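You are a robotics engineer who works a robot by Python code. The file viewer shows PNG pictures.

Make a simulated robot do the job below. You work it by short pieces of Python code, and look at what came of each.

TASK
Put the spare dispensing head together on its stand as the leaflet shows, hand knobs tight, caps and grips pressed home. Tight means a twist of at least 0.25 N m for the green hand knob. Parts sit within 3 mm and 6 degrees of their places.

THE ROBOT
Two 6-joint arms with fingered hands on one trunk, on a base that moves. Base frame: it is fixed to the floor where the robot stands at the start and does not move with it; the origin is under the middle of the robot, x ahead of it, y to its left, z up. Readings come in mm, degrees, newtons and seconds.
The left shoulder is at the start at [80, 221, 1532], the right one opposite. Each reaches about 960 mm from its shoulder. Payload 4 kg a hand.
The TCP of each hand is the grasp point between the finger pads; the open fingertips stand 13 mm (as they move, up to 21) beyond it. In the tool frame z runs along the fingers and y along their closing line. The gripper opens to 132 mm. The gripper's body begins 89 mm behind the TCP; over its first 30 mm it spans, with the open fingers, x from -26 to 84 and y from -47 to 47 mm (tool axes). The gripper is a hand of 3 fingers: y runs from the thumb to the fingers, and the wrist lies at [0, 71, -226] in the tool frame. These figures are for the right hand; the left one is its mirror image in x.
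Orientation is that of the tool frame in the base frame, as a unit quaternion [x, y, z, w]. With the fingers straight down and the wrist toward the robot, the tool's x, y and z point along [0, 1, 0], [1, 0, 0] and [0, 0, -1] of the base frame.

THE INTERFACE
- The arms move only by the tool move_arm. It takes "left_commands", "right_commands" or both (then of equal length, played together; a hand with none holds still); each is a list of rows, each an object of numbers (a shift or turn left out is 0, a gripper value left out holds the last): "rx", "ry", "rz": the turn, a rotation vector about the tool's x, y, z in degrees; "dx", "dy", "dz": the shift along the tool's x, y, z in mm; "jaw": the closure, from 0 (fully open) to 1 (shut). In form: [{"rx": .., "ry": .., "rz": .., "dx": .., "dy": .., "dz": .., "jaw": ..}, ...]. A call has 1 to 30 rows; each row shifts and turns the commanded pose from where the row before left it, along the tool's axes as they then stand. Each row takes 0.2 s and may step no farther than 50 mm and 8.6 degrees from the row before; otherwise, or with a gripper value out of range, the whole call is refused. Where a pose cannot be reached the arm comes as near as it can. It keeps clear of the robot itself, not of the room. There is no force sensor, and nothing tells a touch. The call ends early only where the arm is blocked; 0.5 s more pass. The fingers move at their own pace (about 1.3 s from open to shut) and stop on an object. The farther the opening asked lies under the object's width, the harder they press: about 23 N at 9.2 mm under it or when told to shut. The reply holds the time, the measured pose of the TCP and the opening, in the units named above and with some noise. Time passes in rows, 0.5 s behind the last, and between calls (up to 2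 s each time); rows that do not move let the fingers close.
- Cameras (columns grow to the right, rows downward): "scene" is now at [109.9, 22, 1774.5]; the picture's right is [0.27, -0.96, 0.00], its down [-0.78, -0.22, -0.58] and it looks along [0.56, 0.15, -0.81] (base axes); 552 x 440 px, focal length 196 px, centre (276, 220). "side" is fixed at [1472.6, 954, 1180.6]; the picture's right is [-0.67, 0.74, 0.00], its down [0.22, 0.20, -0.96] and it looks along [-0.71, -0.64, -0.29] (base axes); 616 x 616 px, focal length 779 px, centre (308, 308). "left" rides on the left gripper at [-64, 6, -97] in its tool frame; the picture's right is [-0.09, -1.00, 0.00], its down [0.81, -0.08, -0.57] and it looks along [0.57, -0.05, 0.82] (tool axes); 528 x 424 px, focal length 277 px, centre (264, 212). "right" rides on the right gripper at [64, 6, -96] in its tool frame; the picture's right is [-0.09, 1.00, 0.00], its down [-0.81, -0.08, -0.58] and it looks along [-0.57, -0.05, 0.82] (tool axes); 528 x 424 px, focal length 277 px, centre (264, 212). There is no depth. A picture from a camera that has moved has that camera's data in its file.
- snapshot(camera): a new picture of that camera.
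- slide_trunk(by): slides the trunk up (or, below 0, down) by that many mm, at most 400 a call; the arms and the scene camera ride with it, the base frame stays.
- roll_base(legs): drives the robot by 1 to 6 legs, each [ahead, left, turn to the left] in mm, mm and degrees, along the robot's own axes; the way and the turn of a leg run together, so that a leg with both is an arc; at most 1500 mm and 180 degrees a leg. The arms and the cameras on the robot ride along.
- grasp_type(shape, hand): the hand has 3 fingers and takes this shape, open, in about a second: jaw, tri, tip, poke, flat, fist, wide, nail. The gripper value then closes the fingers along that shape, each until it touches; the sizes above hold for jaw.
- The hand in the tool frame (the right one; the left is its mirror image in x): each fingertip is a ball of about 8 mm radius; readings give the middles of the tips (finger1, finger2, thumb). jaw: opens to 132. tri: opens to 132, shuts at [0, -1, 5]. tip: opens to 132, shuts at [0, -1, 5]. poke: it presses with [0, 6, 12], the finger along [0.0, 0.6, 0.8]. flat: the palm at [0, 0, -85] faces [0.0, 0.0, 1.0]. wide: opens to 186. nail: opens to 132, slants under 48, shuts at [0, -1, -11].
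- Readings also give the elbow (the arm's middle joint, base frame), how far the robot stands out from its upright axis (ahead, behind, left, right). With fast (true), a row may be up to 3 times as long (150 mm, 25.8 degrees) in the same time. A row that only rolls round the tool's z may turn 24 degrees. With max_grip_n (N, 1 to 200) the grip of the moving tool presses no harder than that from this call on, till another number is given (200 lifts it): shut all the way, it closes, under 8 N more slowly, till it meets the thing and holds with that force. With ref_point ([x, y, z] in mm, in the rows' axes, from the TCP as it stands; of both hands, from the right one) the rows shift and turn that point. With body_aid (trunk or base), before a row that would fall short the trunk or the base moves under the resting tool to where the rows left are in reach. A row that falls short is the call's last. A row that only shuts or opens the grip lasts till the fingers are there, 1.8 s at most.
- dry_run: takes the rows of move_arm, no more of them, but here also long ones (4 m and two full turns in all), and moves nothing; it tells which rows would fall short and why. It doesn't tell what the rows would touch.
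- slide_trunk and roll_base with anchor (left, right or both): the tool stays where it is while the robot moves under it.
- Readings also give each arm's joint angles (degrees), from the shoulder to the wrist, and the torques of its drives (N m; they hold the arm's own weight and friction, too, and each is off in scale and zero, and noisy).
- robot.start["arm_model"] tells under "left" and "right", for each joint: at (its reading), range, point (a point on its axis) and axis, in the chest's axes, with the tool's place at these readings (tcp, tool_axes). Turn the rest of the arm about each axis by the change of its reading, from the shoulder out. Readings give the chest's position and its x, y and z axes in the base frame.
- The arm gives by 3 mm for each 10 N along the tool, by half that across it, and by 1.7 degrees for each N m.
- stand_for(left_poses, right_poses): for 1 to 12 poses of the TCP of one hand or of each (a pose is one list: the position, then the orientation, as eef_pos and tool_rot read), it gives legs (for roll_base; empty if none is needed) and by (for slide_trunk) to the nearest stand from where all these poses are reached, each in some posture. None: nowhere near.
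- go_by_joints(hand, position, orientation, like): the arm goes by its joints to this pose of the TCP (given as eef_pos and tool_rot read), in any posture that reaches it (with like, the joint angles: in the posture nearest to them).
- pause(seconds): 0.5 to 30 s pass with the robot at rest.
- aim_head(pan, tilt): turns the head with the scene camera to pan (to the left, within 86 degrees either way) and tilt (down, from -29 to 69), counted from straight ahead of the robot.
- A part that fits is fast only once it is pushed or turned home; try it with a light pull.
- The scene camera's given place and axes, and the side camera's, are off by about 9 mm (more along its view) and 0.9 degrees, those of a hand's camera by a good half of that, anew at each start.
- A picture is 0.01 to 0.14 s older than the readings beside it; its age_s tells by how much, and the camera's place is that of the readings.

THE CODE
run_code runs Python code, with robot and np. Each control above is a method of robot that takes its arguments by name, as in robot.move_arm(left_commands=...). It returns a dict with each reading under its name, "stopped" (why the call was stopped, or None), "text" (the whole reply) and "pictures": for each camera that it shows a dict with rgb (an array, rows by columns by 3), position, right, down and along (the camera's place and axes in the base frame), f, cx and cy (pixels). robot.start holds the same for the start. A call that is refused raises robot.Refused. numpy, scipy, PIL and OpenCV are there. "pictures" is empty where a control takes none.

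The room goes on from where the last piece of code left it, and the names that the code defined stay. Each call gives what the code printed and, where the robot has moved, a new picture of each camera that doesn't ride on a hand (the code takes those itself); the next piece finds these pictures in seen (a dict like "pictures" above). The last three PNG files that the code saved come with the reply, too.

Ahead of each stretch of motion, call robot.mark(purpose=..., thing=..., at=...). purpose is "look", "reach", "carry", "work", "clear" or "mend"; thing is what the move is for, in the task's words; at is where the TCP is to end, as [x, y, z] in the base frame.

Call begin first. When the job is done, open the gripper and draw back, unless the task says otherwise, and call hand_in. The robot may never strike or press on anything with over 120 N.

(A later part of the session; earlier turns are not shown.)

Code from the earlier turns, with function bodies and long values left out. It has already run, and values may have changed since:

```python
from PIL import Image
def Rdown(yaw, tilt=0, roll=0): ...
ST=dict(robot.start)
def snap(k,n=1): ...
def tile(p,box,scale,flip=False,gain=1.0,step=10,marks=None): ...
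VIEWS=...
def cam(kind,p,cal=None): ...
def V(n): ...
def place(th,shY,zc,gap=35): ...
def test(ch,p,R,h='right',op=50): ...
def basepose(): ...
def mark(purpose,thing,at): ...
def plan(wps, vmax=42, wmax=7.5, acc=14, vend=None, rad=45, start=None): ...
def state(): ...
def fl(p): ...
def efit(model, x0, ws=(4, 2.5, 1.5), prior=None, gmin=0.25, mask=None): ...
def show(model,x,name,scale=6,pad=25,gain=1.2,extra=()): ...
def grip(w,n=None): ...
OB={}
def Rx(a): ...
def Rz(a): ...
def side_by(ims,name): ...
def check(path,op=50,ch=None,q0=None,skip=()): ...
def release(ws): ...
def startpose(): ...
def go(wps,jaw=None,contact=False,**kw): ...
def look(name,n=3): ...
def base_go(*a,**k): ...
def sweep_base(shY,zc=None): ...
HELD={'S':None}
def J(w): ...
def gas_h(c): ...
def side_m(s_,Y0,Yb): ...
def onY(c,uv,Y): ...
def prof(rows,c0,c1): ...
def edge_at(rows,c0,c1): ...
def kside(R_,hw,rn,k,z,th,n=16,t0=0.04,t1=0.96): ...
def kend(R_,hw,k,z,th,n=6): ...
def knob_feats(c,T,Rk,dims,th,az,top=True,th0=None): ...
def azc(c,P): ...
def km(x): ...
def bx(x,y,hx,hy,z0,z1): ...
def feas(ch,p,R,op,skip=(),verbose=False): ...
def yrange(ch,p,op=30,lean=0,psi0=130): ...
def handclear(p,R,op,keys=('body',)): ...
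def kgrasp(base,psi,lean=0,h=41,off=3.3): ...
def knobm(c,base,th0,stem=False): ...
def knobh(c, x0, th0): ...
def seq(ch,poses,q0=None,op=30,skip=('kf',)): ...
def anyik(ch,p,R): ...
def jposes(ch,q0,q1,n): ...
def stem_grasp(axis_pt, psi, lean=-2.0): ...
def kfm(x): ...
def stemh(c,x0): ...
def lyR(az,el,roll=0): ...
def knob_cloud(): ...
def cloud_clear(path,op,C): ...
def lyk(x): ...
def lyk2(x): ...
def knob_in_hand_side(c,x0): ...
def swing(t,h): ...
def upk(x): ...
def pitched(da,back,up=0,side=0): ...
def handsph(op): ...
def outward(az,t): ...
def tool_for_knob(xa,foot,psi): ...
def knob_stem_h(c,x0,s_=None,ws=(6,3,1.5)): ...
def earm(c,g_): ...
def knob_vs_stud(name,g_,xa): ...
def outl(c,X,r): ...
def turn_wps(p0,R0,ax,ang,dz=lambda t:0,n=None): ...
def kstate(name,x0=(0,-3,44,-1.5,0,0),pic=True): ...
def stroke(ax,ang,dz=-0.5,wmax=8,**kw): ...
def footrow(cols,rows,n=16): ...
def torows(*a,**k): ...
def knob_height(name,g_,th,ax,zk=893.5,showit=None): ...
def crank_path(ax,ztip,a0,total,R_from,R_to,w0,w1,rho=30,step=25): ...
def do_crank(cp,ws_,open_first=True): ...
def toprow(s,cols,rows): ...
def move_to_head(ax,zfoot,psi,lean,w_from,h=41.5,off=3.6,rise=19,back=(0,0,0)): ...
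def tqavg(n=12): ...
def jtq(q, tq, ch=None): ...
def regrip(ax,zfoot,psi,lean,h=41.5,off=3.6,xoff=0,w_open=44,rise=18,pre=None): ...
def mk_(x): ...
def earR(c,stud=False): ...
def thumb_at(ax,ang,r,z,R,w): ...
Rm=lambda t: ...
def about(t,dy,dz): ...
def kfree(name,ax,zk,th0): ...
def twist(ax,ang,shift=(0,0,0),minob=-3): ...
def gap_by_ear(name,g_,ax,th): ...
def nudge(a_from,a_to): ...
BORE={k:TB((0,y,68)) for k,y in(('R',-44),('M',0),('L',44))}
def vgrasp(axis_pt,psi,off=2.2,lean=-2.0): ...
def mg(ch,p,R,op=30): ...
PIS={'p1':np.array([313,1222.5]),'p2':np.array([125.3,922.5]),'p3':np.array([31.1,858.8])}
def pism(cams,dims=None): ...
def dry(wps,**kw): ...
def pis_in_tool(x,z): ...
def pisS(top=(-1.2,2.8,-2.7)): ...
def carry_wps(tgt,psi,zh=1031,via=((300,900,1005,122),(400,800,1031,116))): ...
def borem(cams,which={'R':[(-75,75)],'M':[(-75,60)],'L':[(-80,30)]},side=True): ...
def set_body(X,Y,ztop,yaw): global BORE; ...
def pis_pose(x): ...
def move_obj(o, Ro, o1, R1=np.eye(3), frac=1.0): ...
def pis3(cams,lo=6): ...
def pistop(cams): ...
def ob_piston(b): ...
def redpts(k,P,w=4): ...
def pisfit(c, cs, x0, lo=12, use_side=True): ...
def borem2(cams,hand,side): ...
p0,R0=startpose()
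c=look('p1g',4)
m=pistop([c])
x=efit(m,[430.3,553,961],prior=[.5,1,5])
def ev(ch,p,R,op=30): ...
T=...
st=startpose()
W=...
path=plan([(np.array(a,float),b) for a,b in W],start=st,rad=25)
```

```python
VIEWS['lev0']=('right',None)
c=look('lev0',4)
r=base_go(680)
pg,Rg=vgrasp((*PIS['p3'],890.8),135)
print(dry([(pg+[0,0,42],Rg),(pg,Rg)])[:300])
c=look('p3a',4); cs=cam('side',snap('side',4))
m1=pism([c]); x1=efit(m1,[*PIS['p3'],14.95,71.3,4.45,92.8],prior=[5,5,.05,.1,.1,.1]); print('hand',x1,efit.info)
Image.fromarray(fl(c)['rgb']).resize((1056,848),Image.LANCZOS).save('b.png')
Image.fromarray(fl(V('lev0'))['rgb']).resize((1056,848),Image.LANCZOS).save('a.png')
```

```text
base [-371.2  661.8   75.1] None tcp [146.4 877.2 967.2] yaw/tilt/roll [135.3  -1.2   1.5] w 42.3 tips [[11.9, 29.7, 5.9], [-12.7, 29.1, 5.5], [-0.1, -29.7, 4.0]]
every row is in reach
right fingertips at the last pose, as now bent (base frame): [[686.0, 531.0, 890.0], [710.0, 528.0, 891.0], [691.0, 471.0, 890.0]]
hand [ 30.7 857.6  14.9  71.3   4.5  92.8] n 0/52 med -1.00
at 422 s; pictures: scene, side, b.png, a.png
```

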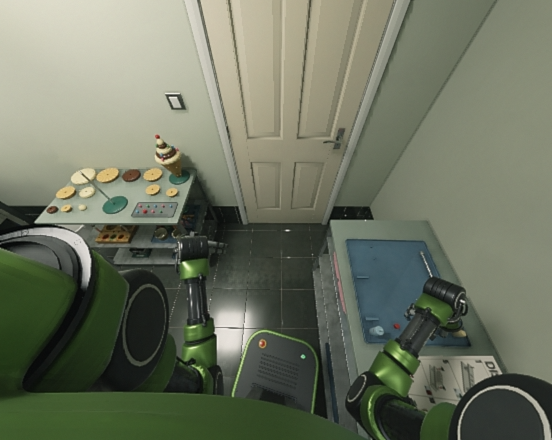

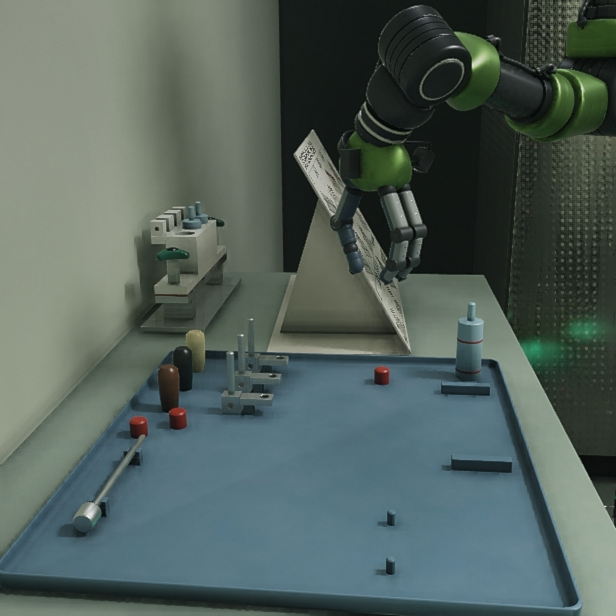

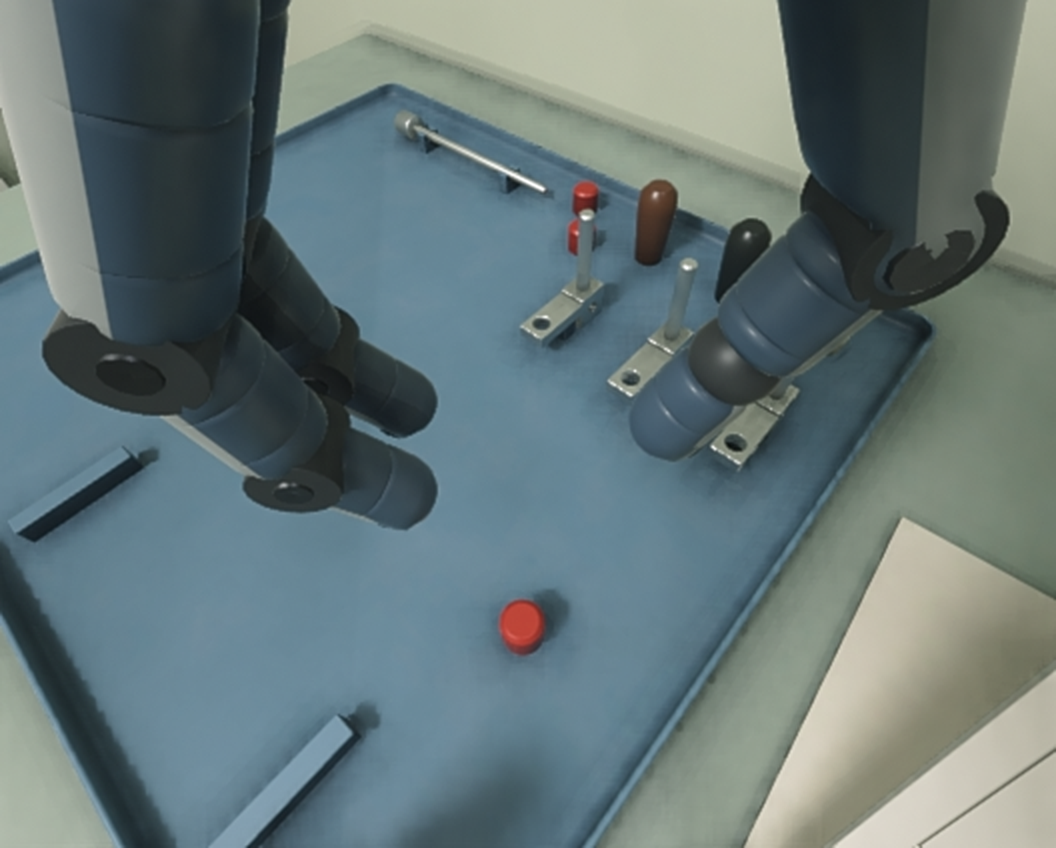

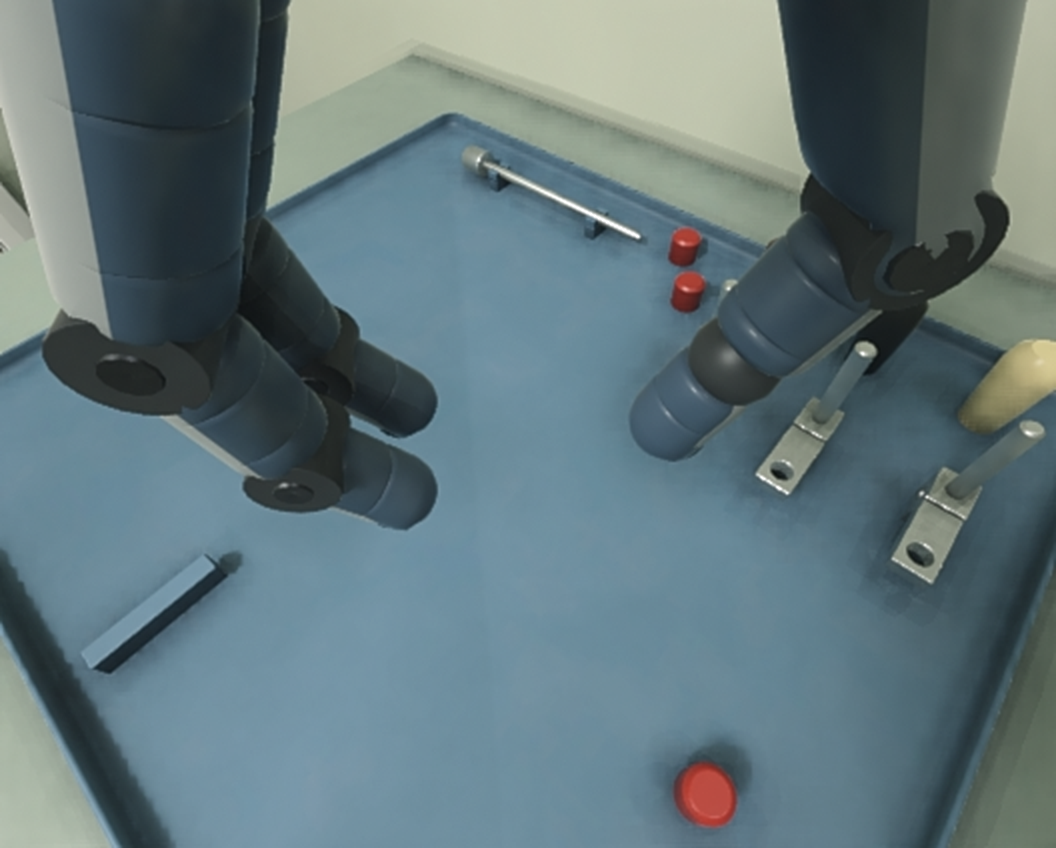

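```python
r=go([(pg+[0,0,56],Rg),(pg+[0,0,40],Rg)],rad=14,vend=8)
c=look('p3b',4); cs=cam('side',snap('side',4))
m1=pism([c]); x1=efit(m1,[*PIS['p3'],14.95,71.3,4.45,92.8],prior=[5,5,.05,.1,.1,.1]); print('hand',x1,efit.info)
show(m1,x1,'a.png',scale=4,pad=50)
```

```text
{'n': 7, 'err': 0.0, 'margin': 9, 'wall': 322, 'leaf': 44, 'q': array([  15.,  -20.,  117.,  -38., -104.,  -82.]), 'near': {}}
tcp [ 31.9 854.4 937.2] yaw/tilt/roll [135.   -1.5   1.3] w 42.3 tips [[11.9, 29.7, 5.9], [-12.7, 29.1, 5.5], [-0.1, -29.7, 4.0]] err [-0.5 -1.5  1.9] [-0.1  0.  -0. ]
sensed - aim [ 0.2 -0.8  1.3]
hand [ 29.8 858.4  14.9  71.3   4.5  92.8] n 52/52 med 0.12
at 425 s; pictures: scene, side, a.png
```

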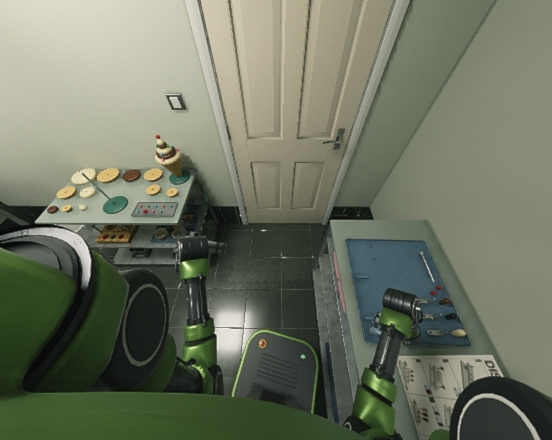

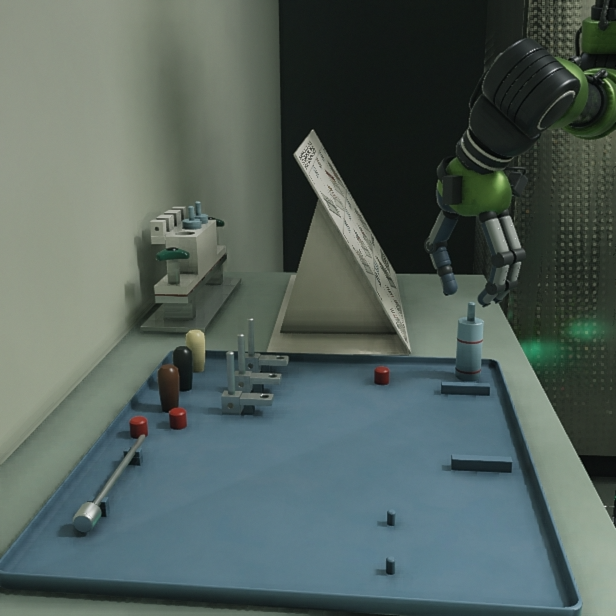

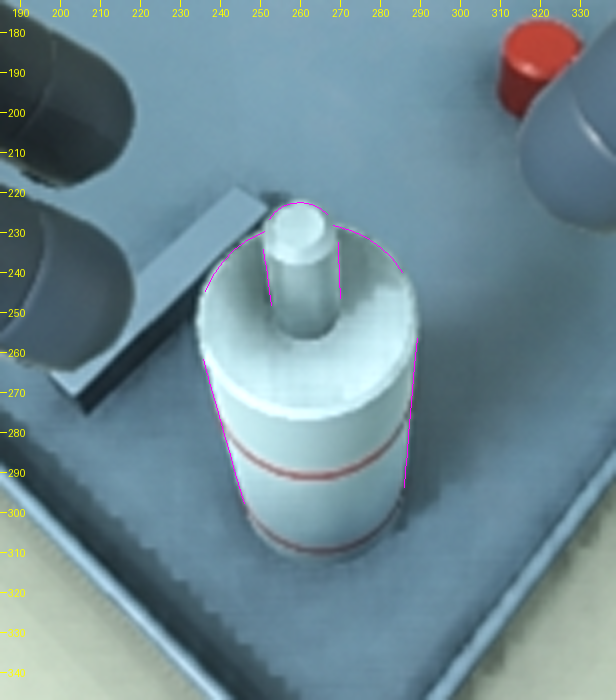

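```python
PIS['p3']=x1[:2].copy()
pg,Rg=vgrasp((*PIS['p3'],890.8),135,off=1.9)
r=go([(pg+[0,0,15],Rg),(pg,Rg)],skip=('p3',),vmax=20,acc=10,vend=6,rad=10)
c=look('p3c',4)
m=pism([c]); x=efit(m,[*PIS['p3'],14.95,71.3,4.45,92.8],prior=[5,5,.1,.1,.1,.1]); t=pis_in_tool(x,891);print('hand',x,efit.info,t)
if abs(t[0])<1.6 and abs(t[1]-2)<1.8 and abs(t[2]-4.6)<2.5:
    r=grip(19.5,7)
    p,R=startpose();OB.pop('p3',None)
    mark('carry','blue piston',(431,597,1028))
    r=go([(p+[0,0,35],R)],vmax=16,acc=7)
    c=look('p3d',4); cs=cam('side',snap('side',4));p0,R0=startpose()
    x=pisfit(c,cs,np.array([*(p0+R0@np.array([0,1.5,-4])),0,0]));print(x,pisfit.info,R0.T@(x[:3]-p0))
    show(pisfit.m,x,'a.png',scale=5,pad=40)
```

```text
{'n': 4, 'err': 0.0, 'margin': 11, 'wall': 425, 'leaf': 70, 'q': array([  15.,  -19.,  110.,  -37., -100.,  -78.]), 'near': {}}
tcp [ 31.3 857.1 894.9] yaw/tilt/roll [135.   -1.5   1.3] w 42.3 tips [[11.9, 29.7, 5.9], [-12.7, 29.1, 5.5], [-0.1, -29.7, 4.0]] err [ 0.1  0.2 -0.4] [-0.1  0.  -0. ]
sensed - aim [ 0.1  0.5 -0.3]
hand [ 29.6 856.8  14.8  71.3   4.5  92.8] n 52/52 med 0.16 [1.5 0.7 4.2]
grip: tcp [ 31.5 856.5 894.6] yaw/tilt/roll [135.   -1.5   1.3] w 25.4 tips [[11.8, 18.9, 5.4], [-12.2, 19.7, 4.3], [-0.3, -20.5, 3.2]] None
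{'n': 4, 'err': 0.0, 'margin': 11, 'wall': 429, 'leaf': 75, 'q': array([  15.,  -20.,  116.,  -38., -104.,  -81.]), 'near': {}}
tcp [ 29.4 857.  930. ] yaw/tilt/roll [134.9  -1.4   1.4] w 24.5 tips [[11.8, 18.9, 5.4], [-12.5, 18.8, 4.6], [-0.3, -20.5, 3.2]] err [-1.9 -0.3 -0.2] [ 0.  -0.1 -0.1]
sensed - aim [-1.   0.1  0.1]
[ 29.4 858.7 933.6  -1.3  -0.1] 0.16 [-0.1  2.  -3.3]
at 429 s; pictures: scene, side, a.png
```

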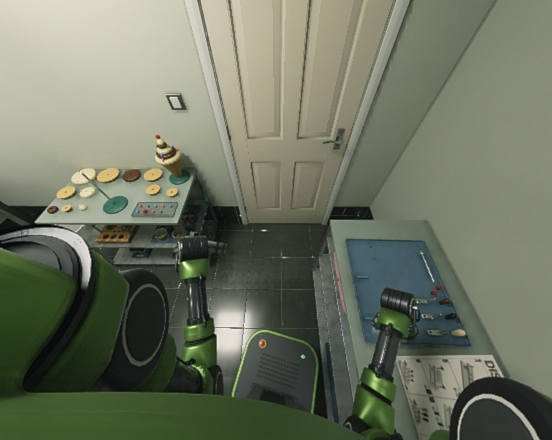

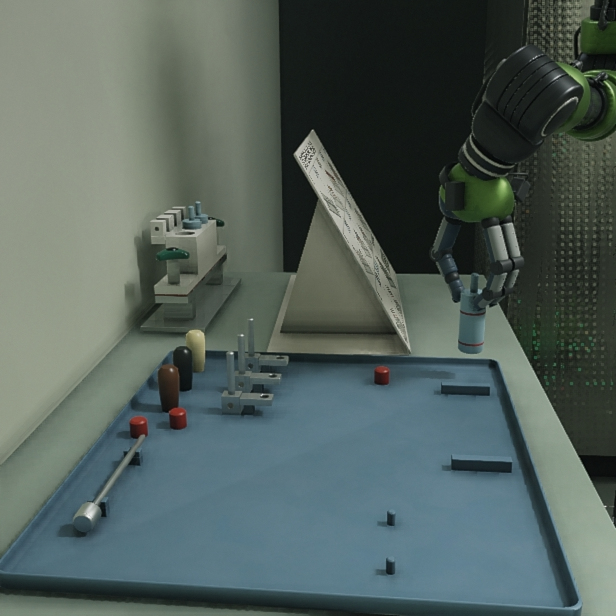

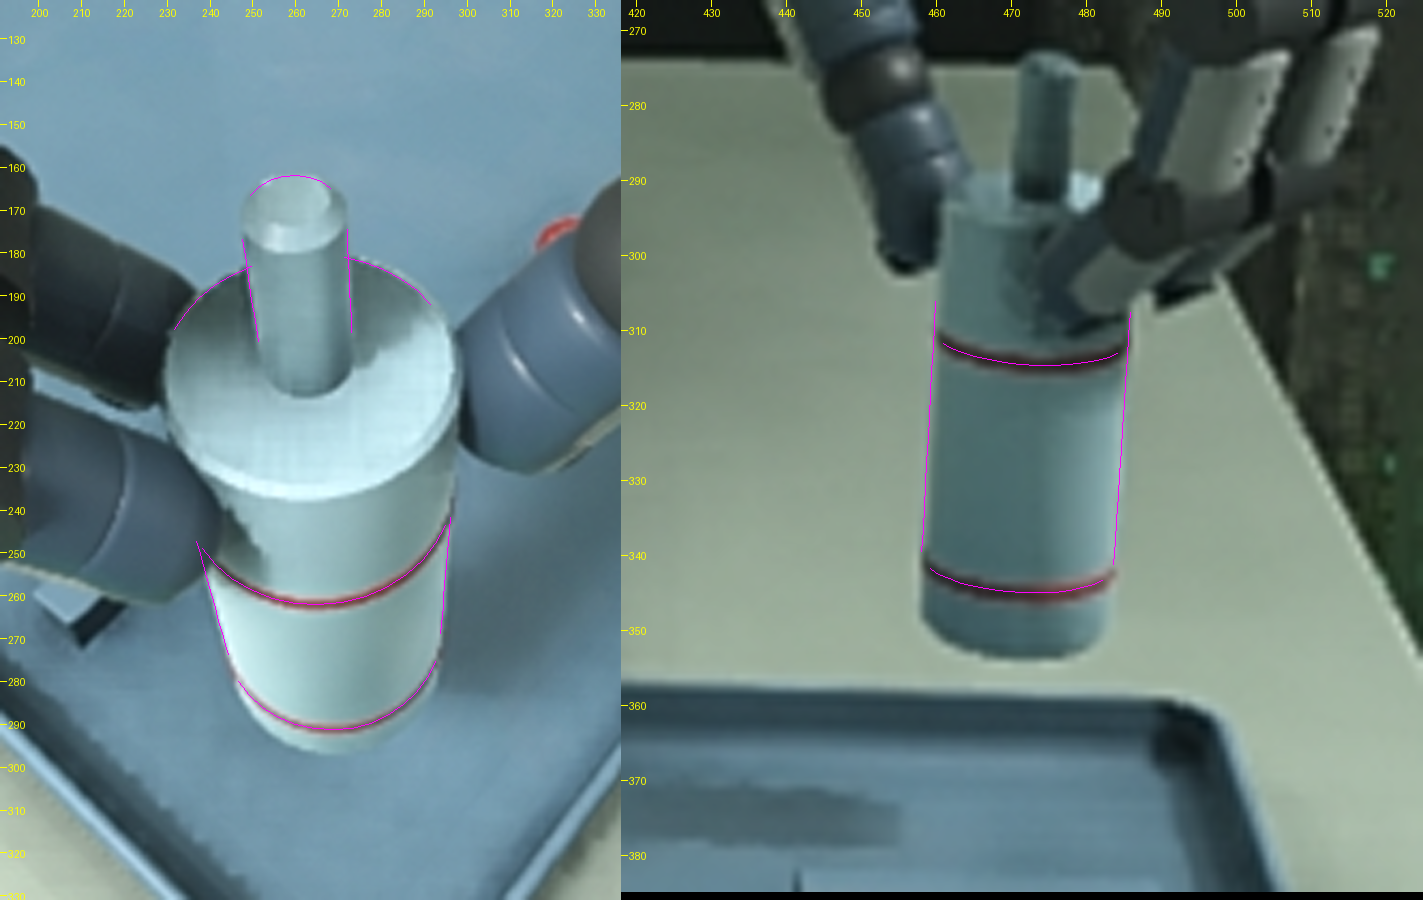

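```python
HELD['S']=pisS((-0.1,2,-3.5))
st=startpose()
ph,Rh=vgrasp((*BORE['L'][:2],1027-4.6),114);ph=ph+[0.5,2.5,0]
W=[((120,895,965),Rdown(134)@Rx(-2)),((300,900,1005),Rdown(126)@Rx(-2)),((405,790,1032),Rdown(118)@Rx(-2)),(ph,Rh)]
path=plan([(np.array(a,float),b) for a,b in W],start=st,vmax=38,acc=10,vend=8);ck=check(path,24);print(ck,check.tr[:,1].min());print(dry(W)[:60])
if ck['err']<1 and ck['leaf']>25 and ck['margin']>4:
    r=go(W,vmax=38,acc=10,vend=8)
    c=look('p3e',4); cs=cam('side',snap('side',4));p0,R0=startpose()
    x=pisfit(c,cs,np.array([*(p0+R0@np.array([-0.1,1.5,-3.6])),0,0]));print(x,pisfit.info,R0.T@(x[:3]-p0))
    mb=borem2([c,cs],[(1,-25,25)],[(1,0,180)])
    xb=efit(mb,[*BORE['M'],-1.6],prior=[5,5,5,.3],gmin=0.15);print(xb,efit.info)
    o,Ro=pis_pose(x);tgt=np.array(xb[:3])+Rz(xb[3])@[0,44,0];print('foot-bore',o-tgt)
    show(mb,xb,'a.png',scale=5,pad=20,extra=pisfit.m(x))
```

```text
{'n': 21, 'err': 0.0, 'margin': 11, 'wall': 24, 'leaf': 40, 'q': array([  78.,   27.,   77.,  -33.,  -85., -120.]), 'near': {'body': 9.0}} -18.579752194564676
every row is in reach
right fingertips at the last pose, as 
{'n': 21, 'err': 0.0, 'margin': 11, 'wall': 24, 'leaf': 40, 'q': array([  78.,   27.,   77.,  -33.,  -85., -120.]), 'near': {'body': 9.0}}
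tcp [ 432.6  596.4 1026.1] yaw/tilt/roll [114.3  -0.8   2.1] w 24.0 tips [[12.0, 18.2, 4.9], [-12.3, 18.0, 5.2], [-0.1, -21.7, 4.1]] err [-0.4 -0.6 -0.8] [ 0.3 -0.   0.3]
sensed - aim [-0.1 -0.4 -1.9]
[ 432.7  597.8 1028.7    0.5    0.9] 0.13 [-0.3  1.3 -3.1]
[429.7 554.1 949.1  -1.6] n 110/110 med 0.27
foot-bore [0.5 0.4 8.3]
at 434 s; pictures: scene, side, a.png
```

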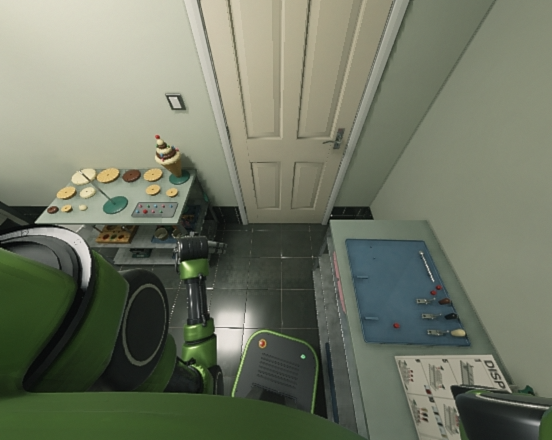

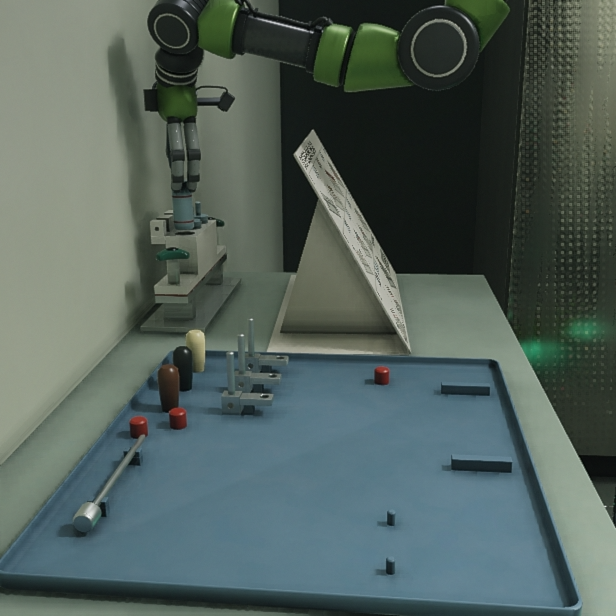

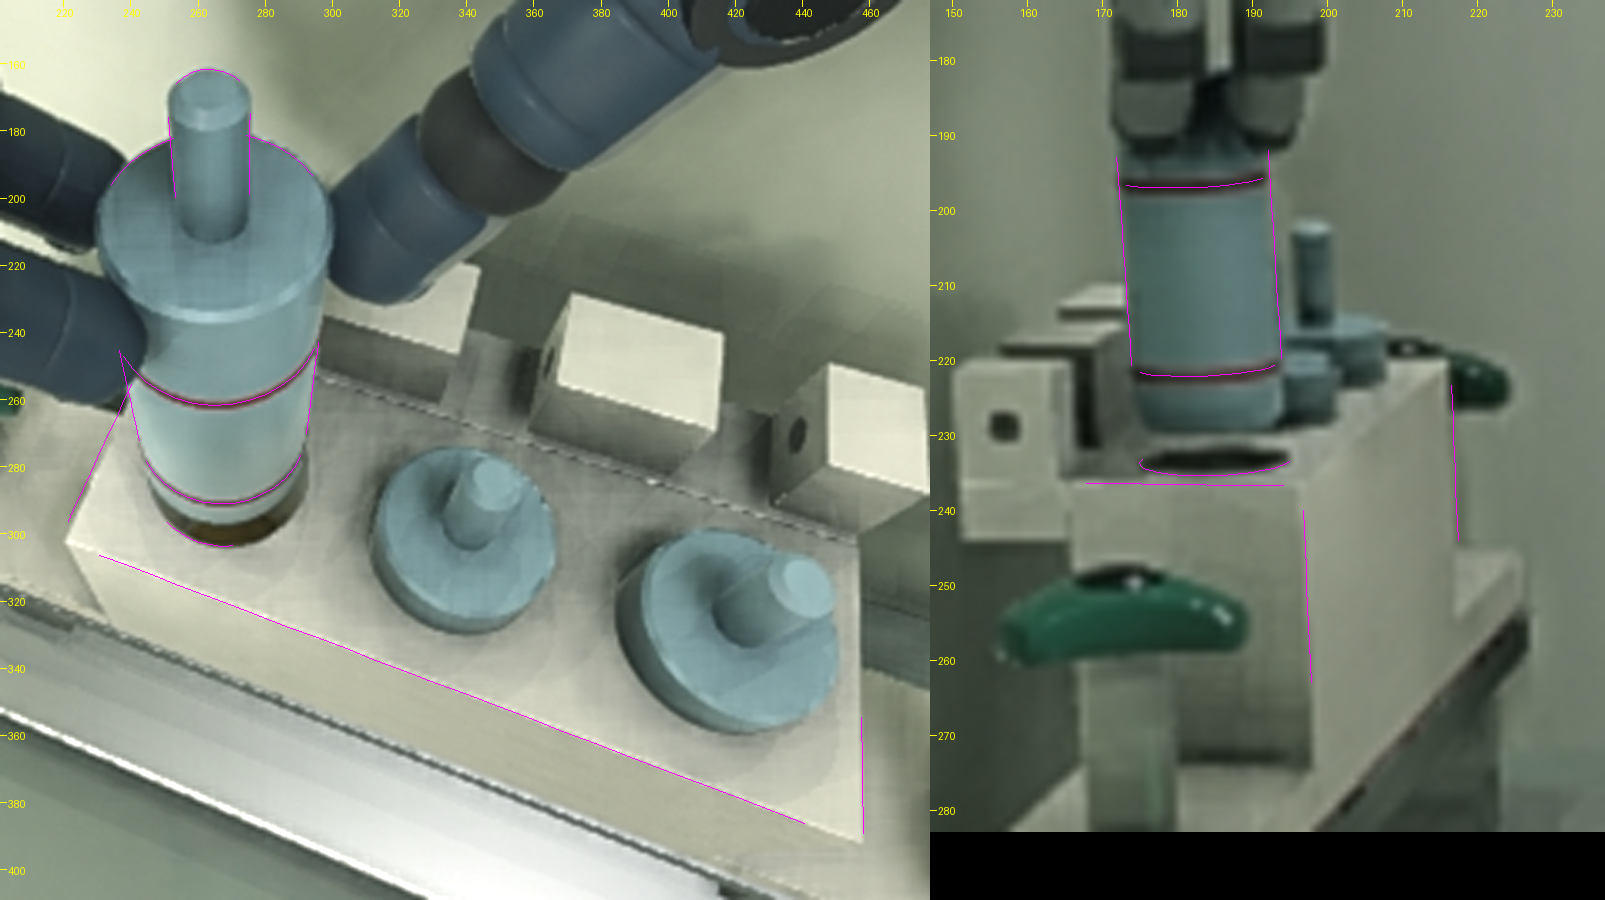

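```python
mark('work','blue piston',p0+[0,0,-54])
r=go([(p0+[-0.4,-0.2,-6],R0),(p0+[-0.9,-0.2,-18],R0)],vmax=4.5,acc=3,rad=1,skip=('body',))
c=look('p3f',4); cs=cam('side',snap('side',4))
p0,R0=startpose()
x=pisfit(c,cs,np.array([*(p0+R0@np.array([-0.3,1.3,-3.3])),0,0]),lo=18);print(x,pisfit.info,R0.T@(x[:3]-p0))
mb=borem2([c,cs],[],[])
xb=efit(mb,xb,prior=[5,5,5,.3],gmin=0.15);print(xb,efit.info)
o,Ro=pis_pose(x);tgt=np.array(xb[:3])+Rz(xb[3])@[0,44,0];print('foot-bore',o-tgt,'top-bore',x[:3]-tgt)
show(mb,xb,'a.png',scale=5,pad=20,extra=pisfit.m(x))
```

```text
{'n': 5, 'err': 0.0, 'margin': 29, 'wall': 24, 'leaf': 73, 'q': array([  78.,   26.,   75.,  -33.,  -83., -118.]), 'near': {}}
tcp [ 432.2  597.  1008.6] yaw/tilt/roll [114.3  -0.8   2.1] w 19.2 tips [[12.2, 15.0, 5.0], [-12.0, 16.0, 4.5], [-1.1, -17.1, 3.6]] err [0.2 0.6 1.1] [ 0.1 -0.   0.1]
sensed - aim [0.5 0.9 1.3]
[ 431.6  599.5 1014.5   -2.2   -0.6] 0.12 [-0.4  2.9 -6.1]
[430.2 552.5 947.7  -1.5] n 69/72 med 0.16
foot-bore [ 0.9  0.3 -4.4] top-bore [ 0.2  3.  66.9]
at 436 s; pictures: scene, side, a.png
```

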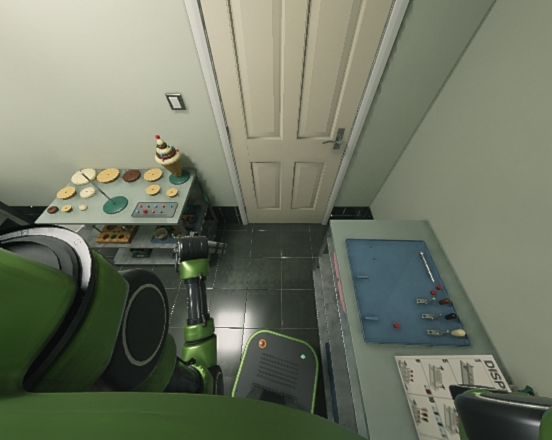

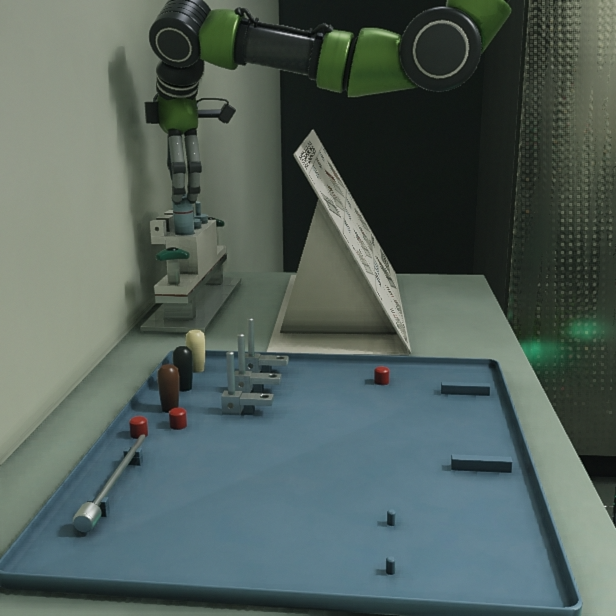

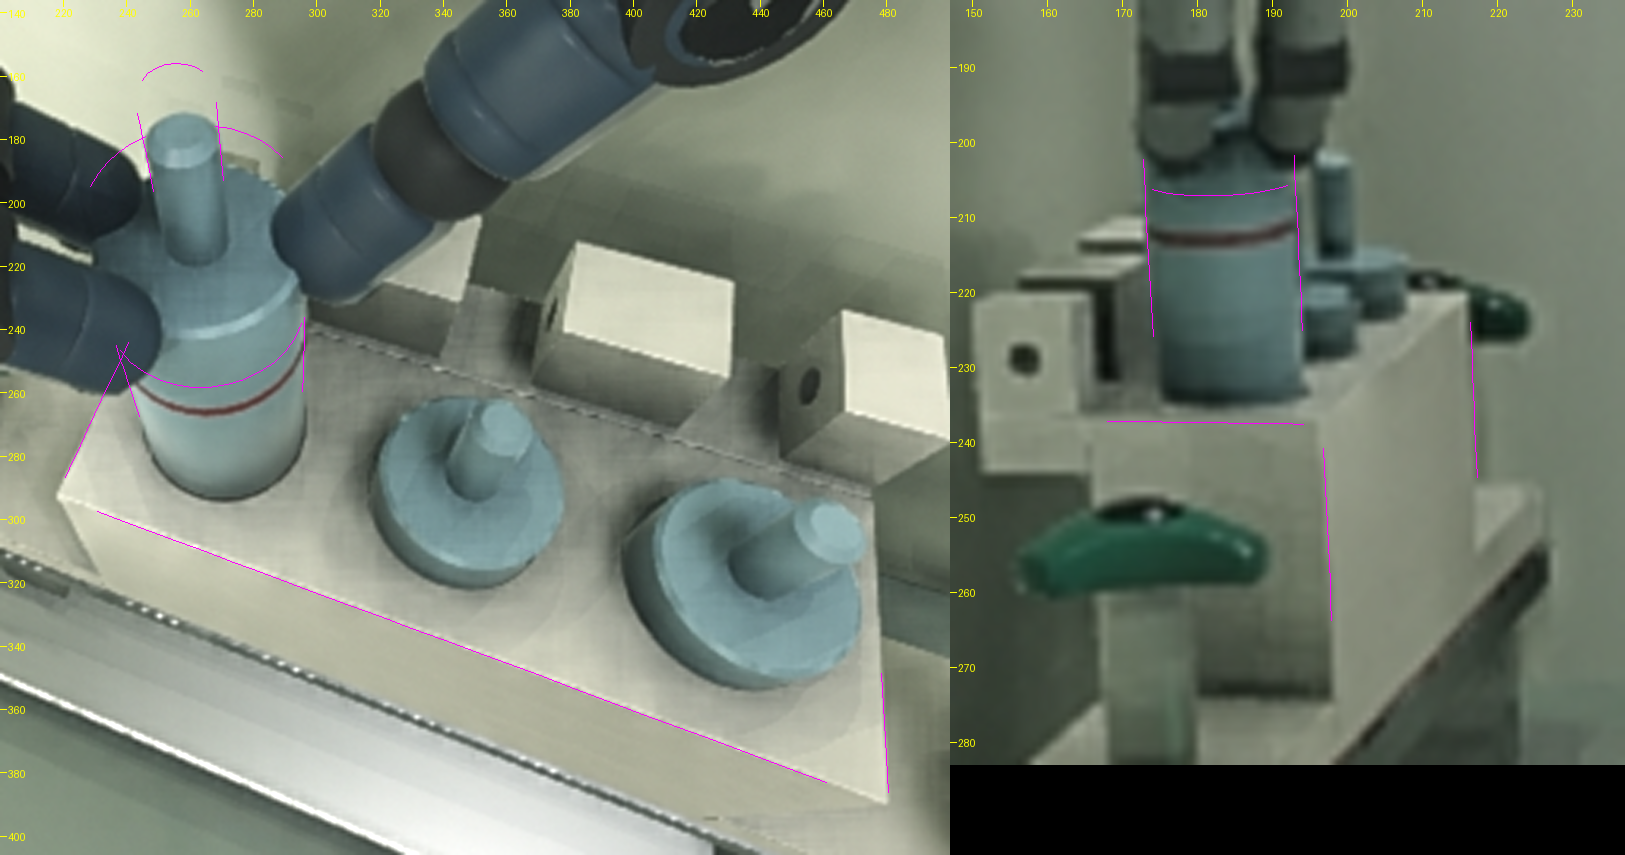

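```python
c=look('p3g',4); cs=cam('side',snap('side',4))
print(state())
x=pisfit(c,cs,np.array([431.3,598.5,1005,0,0]),lo=22);print(x,pisfit.info,R0.T@(x[:3]-p0))
o,Ro=pis_pose(x);print('foot-bore',o-tgt,'top-bore',x[:3]-tgt)
show(pisfit.m,x,'a.png',scale=6,pad=40)
```

```text
tcp [ 432.2  597.  1008.6] yaw/tilt/roll [114.3  -0.8   2.1] w 19.2 tips [[12.2, 15.0, 5.0], [-12.0, 16.0, 4.5], [-1.1, -17.1, 3.6]]
[ 432.2  599.4 1005.6   -2.7    0.3] 0.11 [-0.9  2.2  2.7]
foot-bore [  0.4  -0.4 -13.2] top-bore [ 0.8  3.  58. ]
at 436 s; pictures: a.png
```

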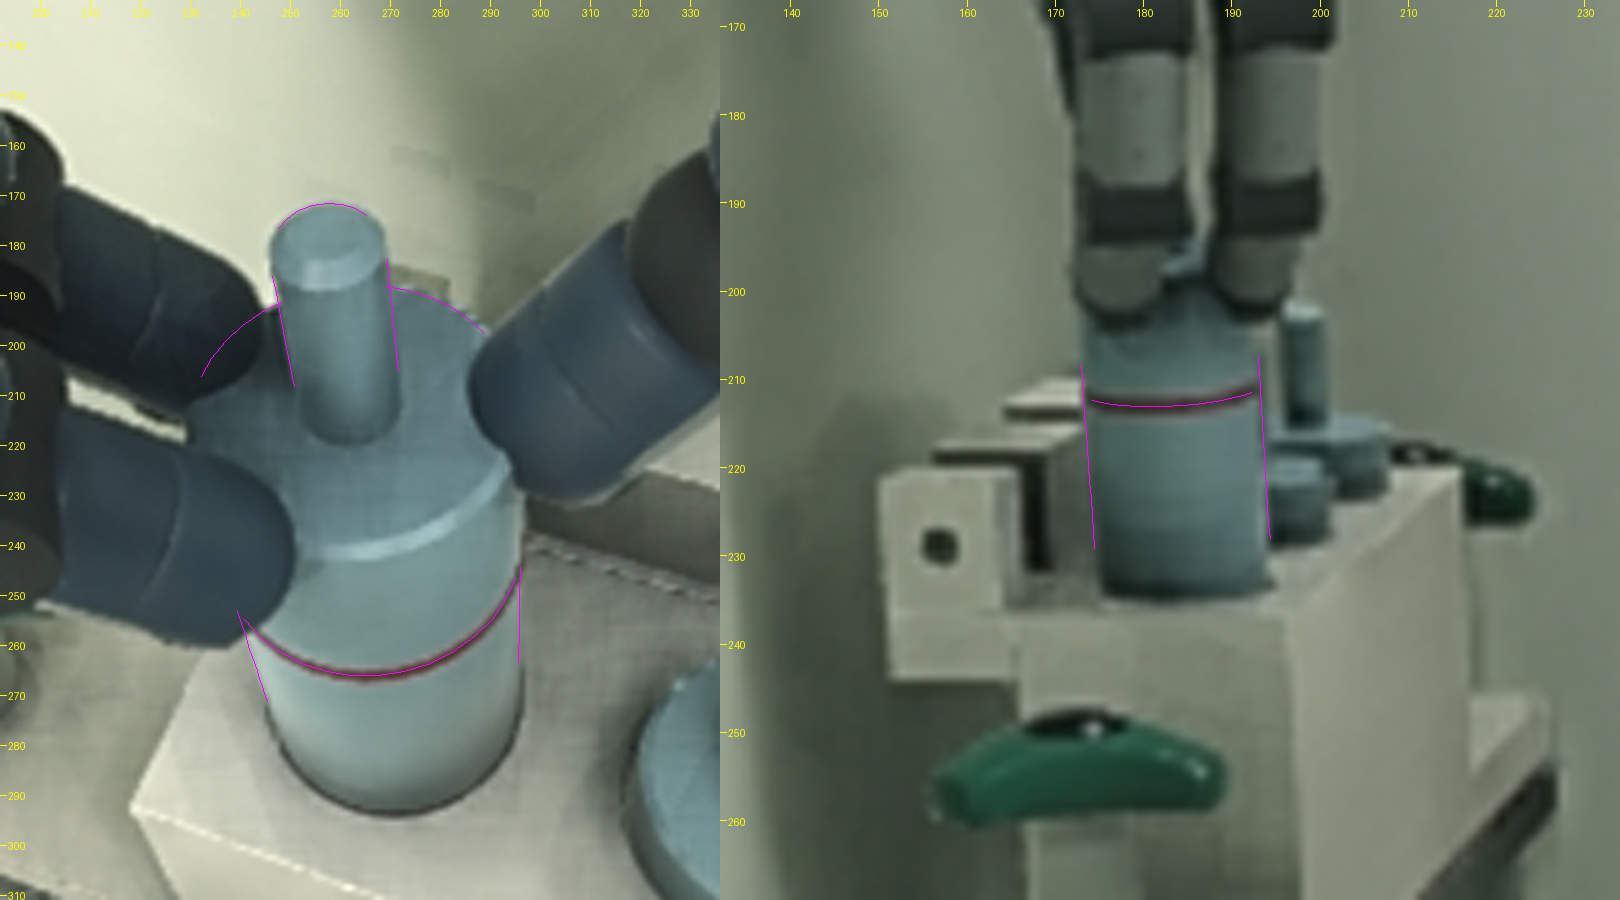

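```python
HELD['S']=None
p0,R0=startpose()
r=go([(p0+[-0.6,-2.0,-1.5],R0),(p0+[-0.7,-2.3,-9],R0)],vmax=3.5,acc=3,rad=1,skip=('body',))
c=look('p3h',4); cs=cam('side',snap('side',4));p0,R0=startpose()
side_by([tile(fl(c),(190,140,340,320),5,gain=1.2),tile(cs,(150,170,240,270),9,gain=1.3)],'a.png')
```

```text
{'n': 4, 'err': 0.0, 'margin': 29, 'wall': 25, 'leaf': 70, 'q': array([  78.,   26.,   74.,  -33.,  -82., -118.]), 'near': {}}
tcp [431.3 594.9 998.1] yaw/tilt/roll [114.3  -0.8   2.1] w 18.6 tips [[11.8, 18.1, 5.0], [-11.9, 17.9, 5.5], [-0.1, -19.0, 4.6]] err [-0.3  0.3 -1.2] [ 0. -0.  0.]
sensed - aim [-0.2  0.5 -1.1]
at 437 s; pictures: scene, side, a.png
```

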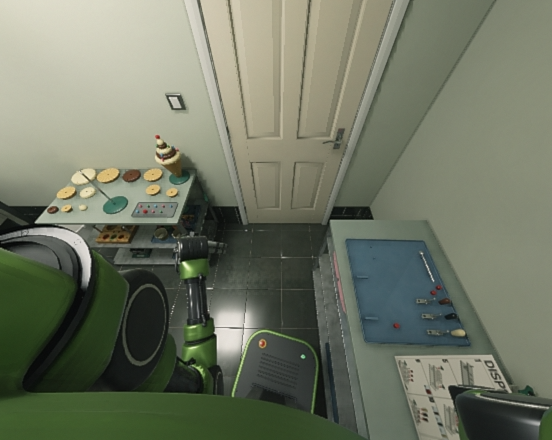

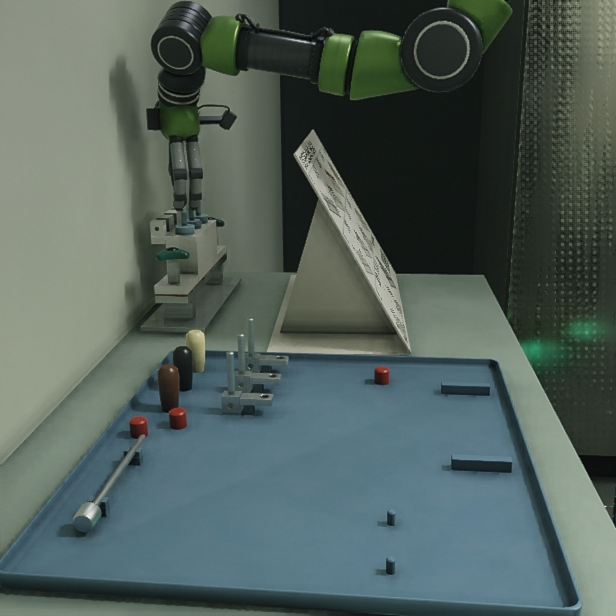

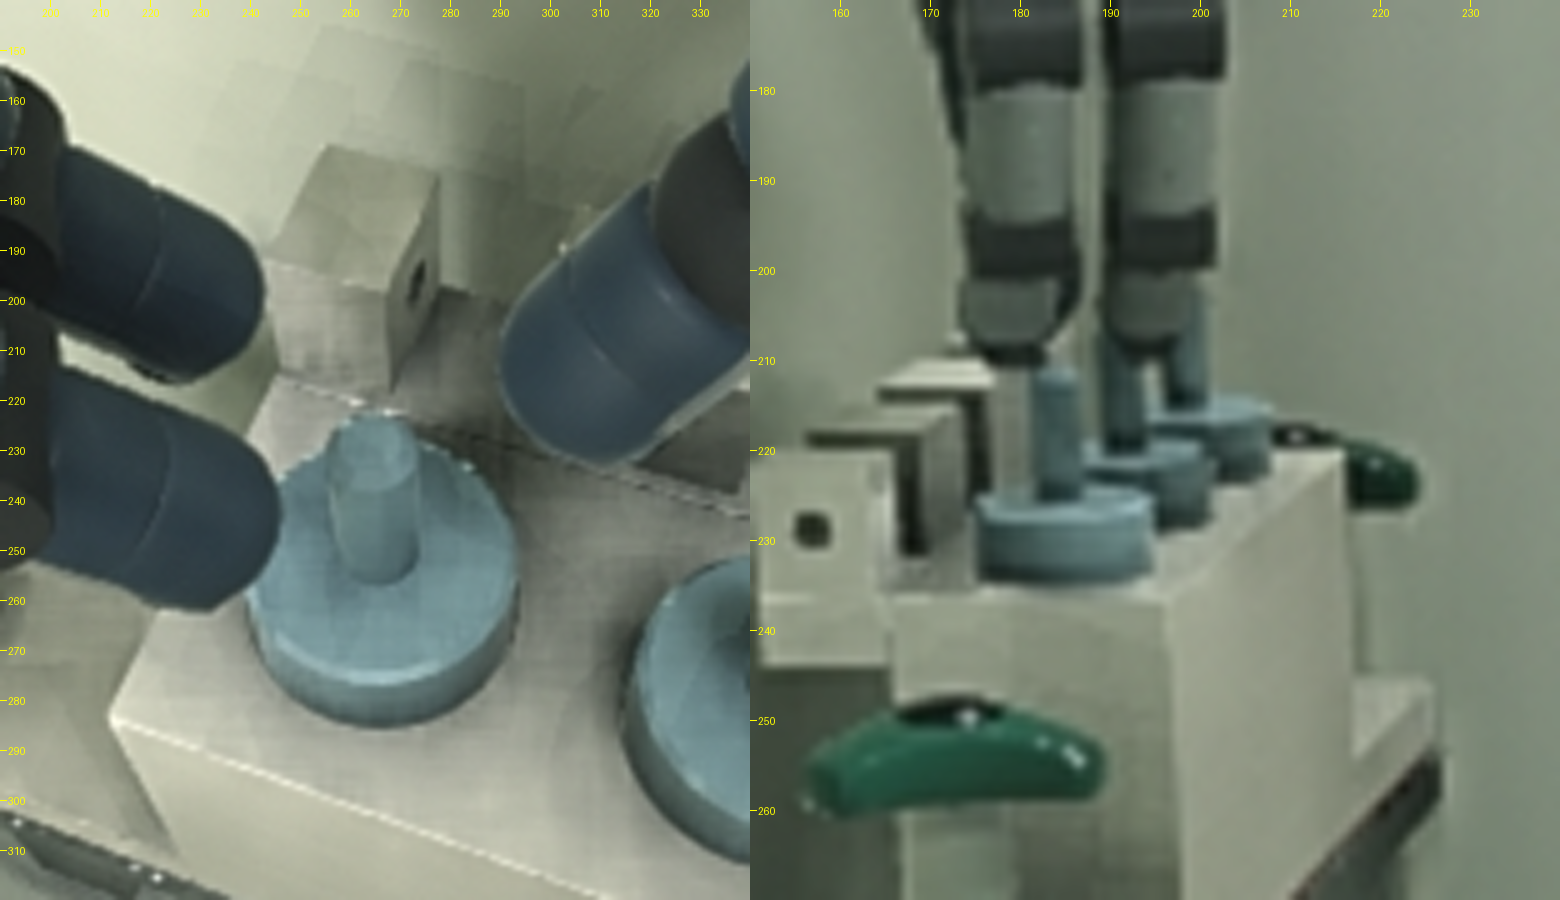

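```python
OB['pL']=ob_piston('L')
m=pistop([cs]);x=efit(m,[431.5,597,960.5],prior=[2,.2,5]);print(x,efit.info)
a=fl(V('lev0'));b=fl(V('p3a'))
side_by([tile(a,(365,155,528,310),6,gain=1.1)],'a.png')
side_by([tile(b,(245,80,410,245),6,gain=1.1)],'b.png')
side_by([tile(cs,(210,310,300,425),9,gain=1.4)],'c.png')
```

```text
[431.4 597.  958.5] n 32/32 med 0.22
at 437 s; pictures: a.png, b.png, c.png
```

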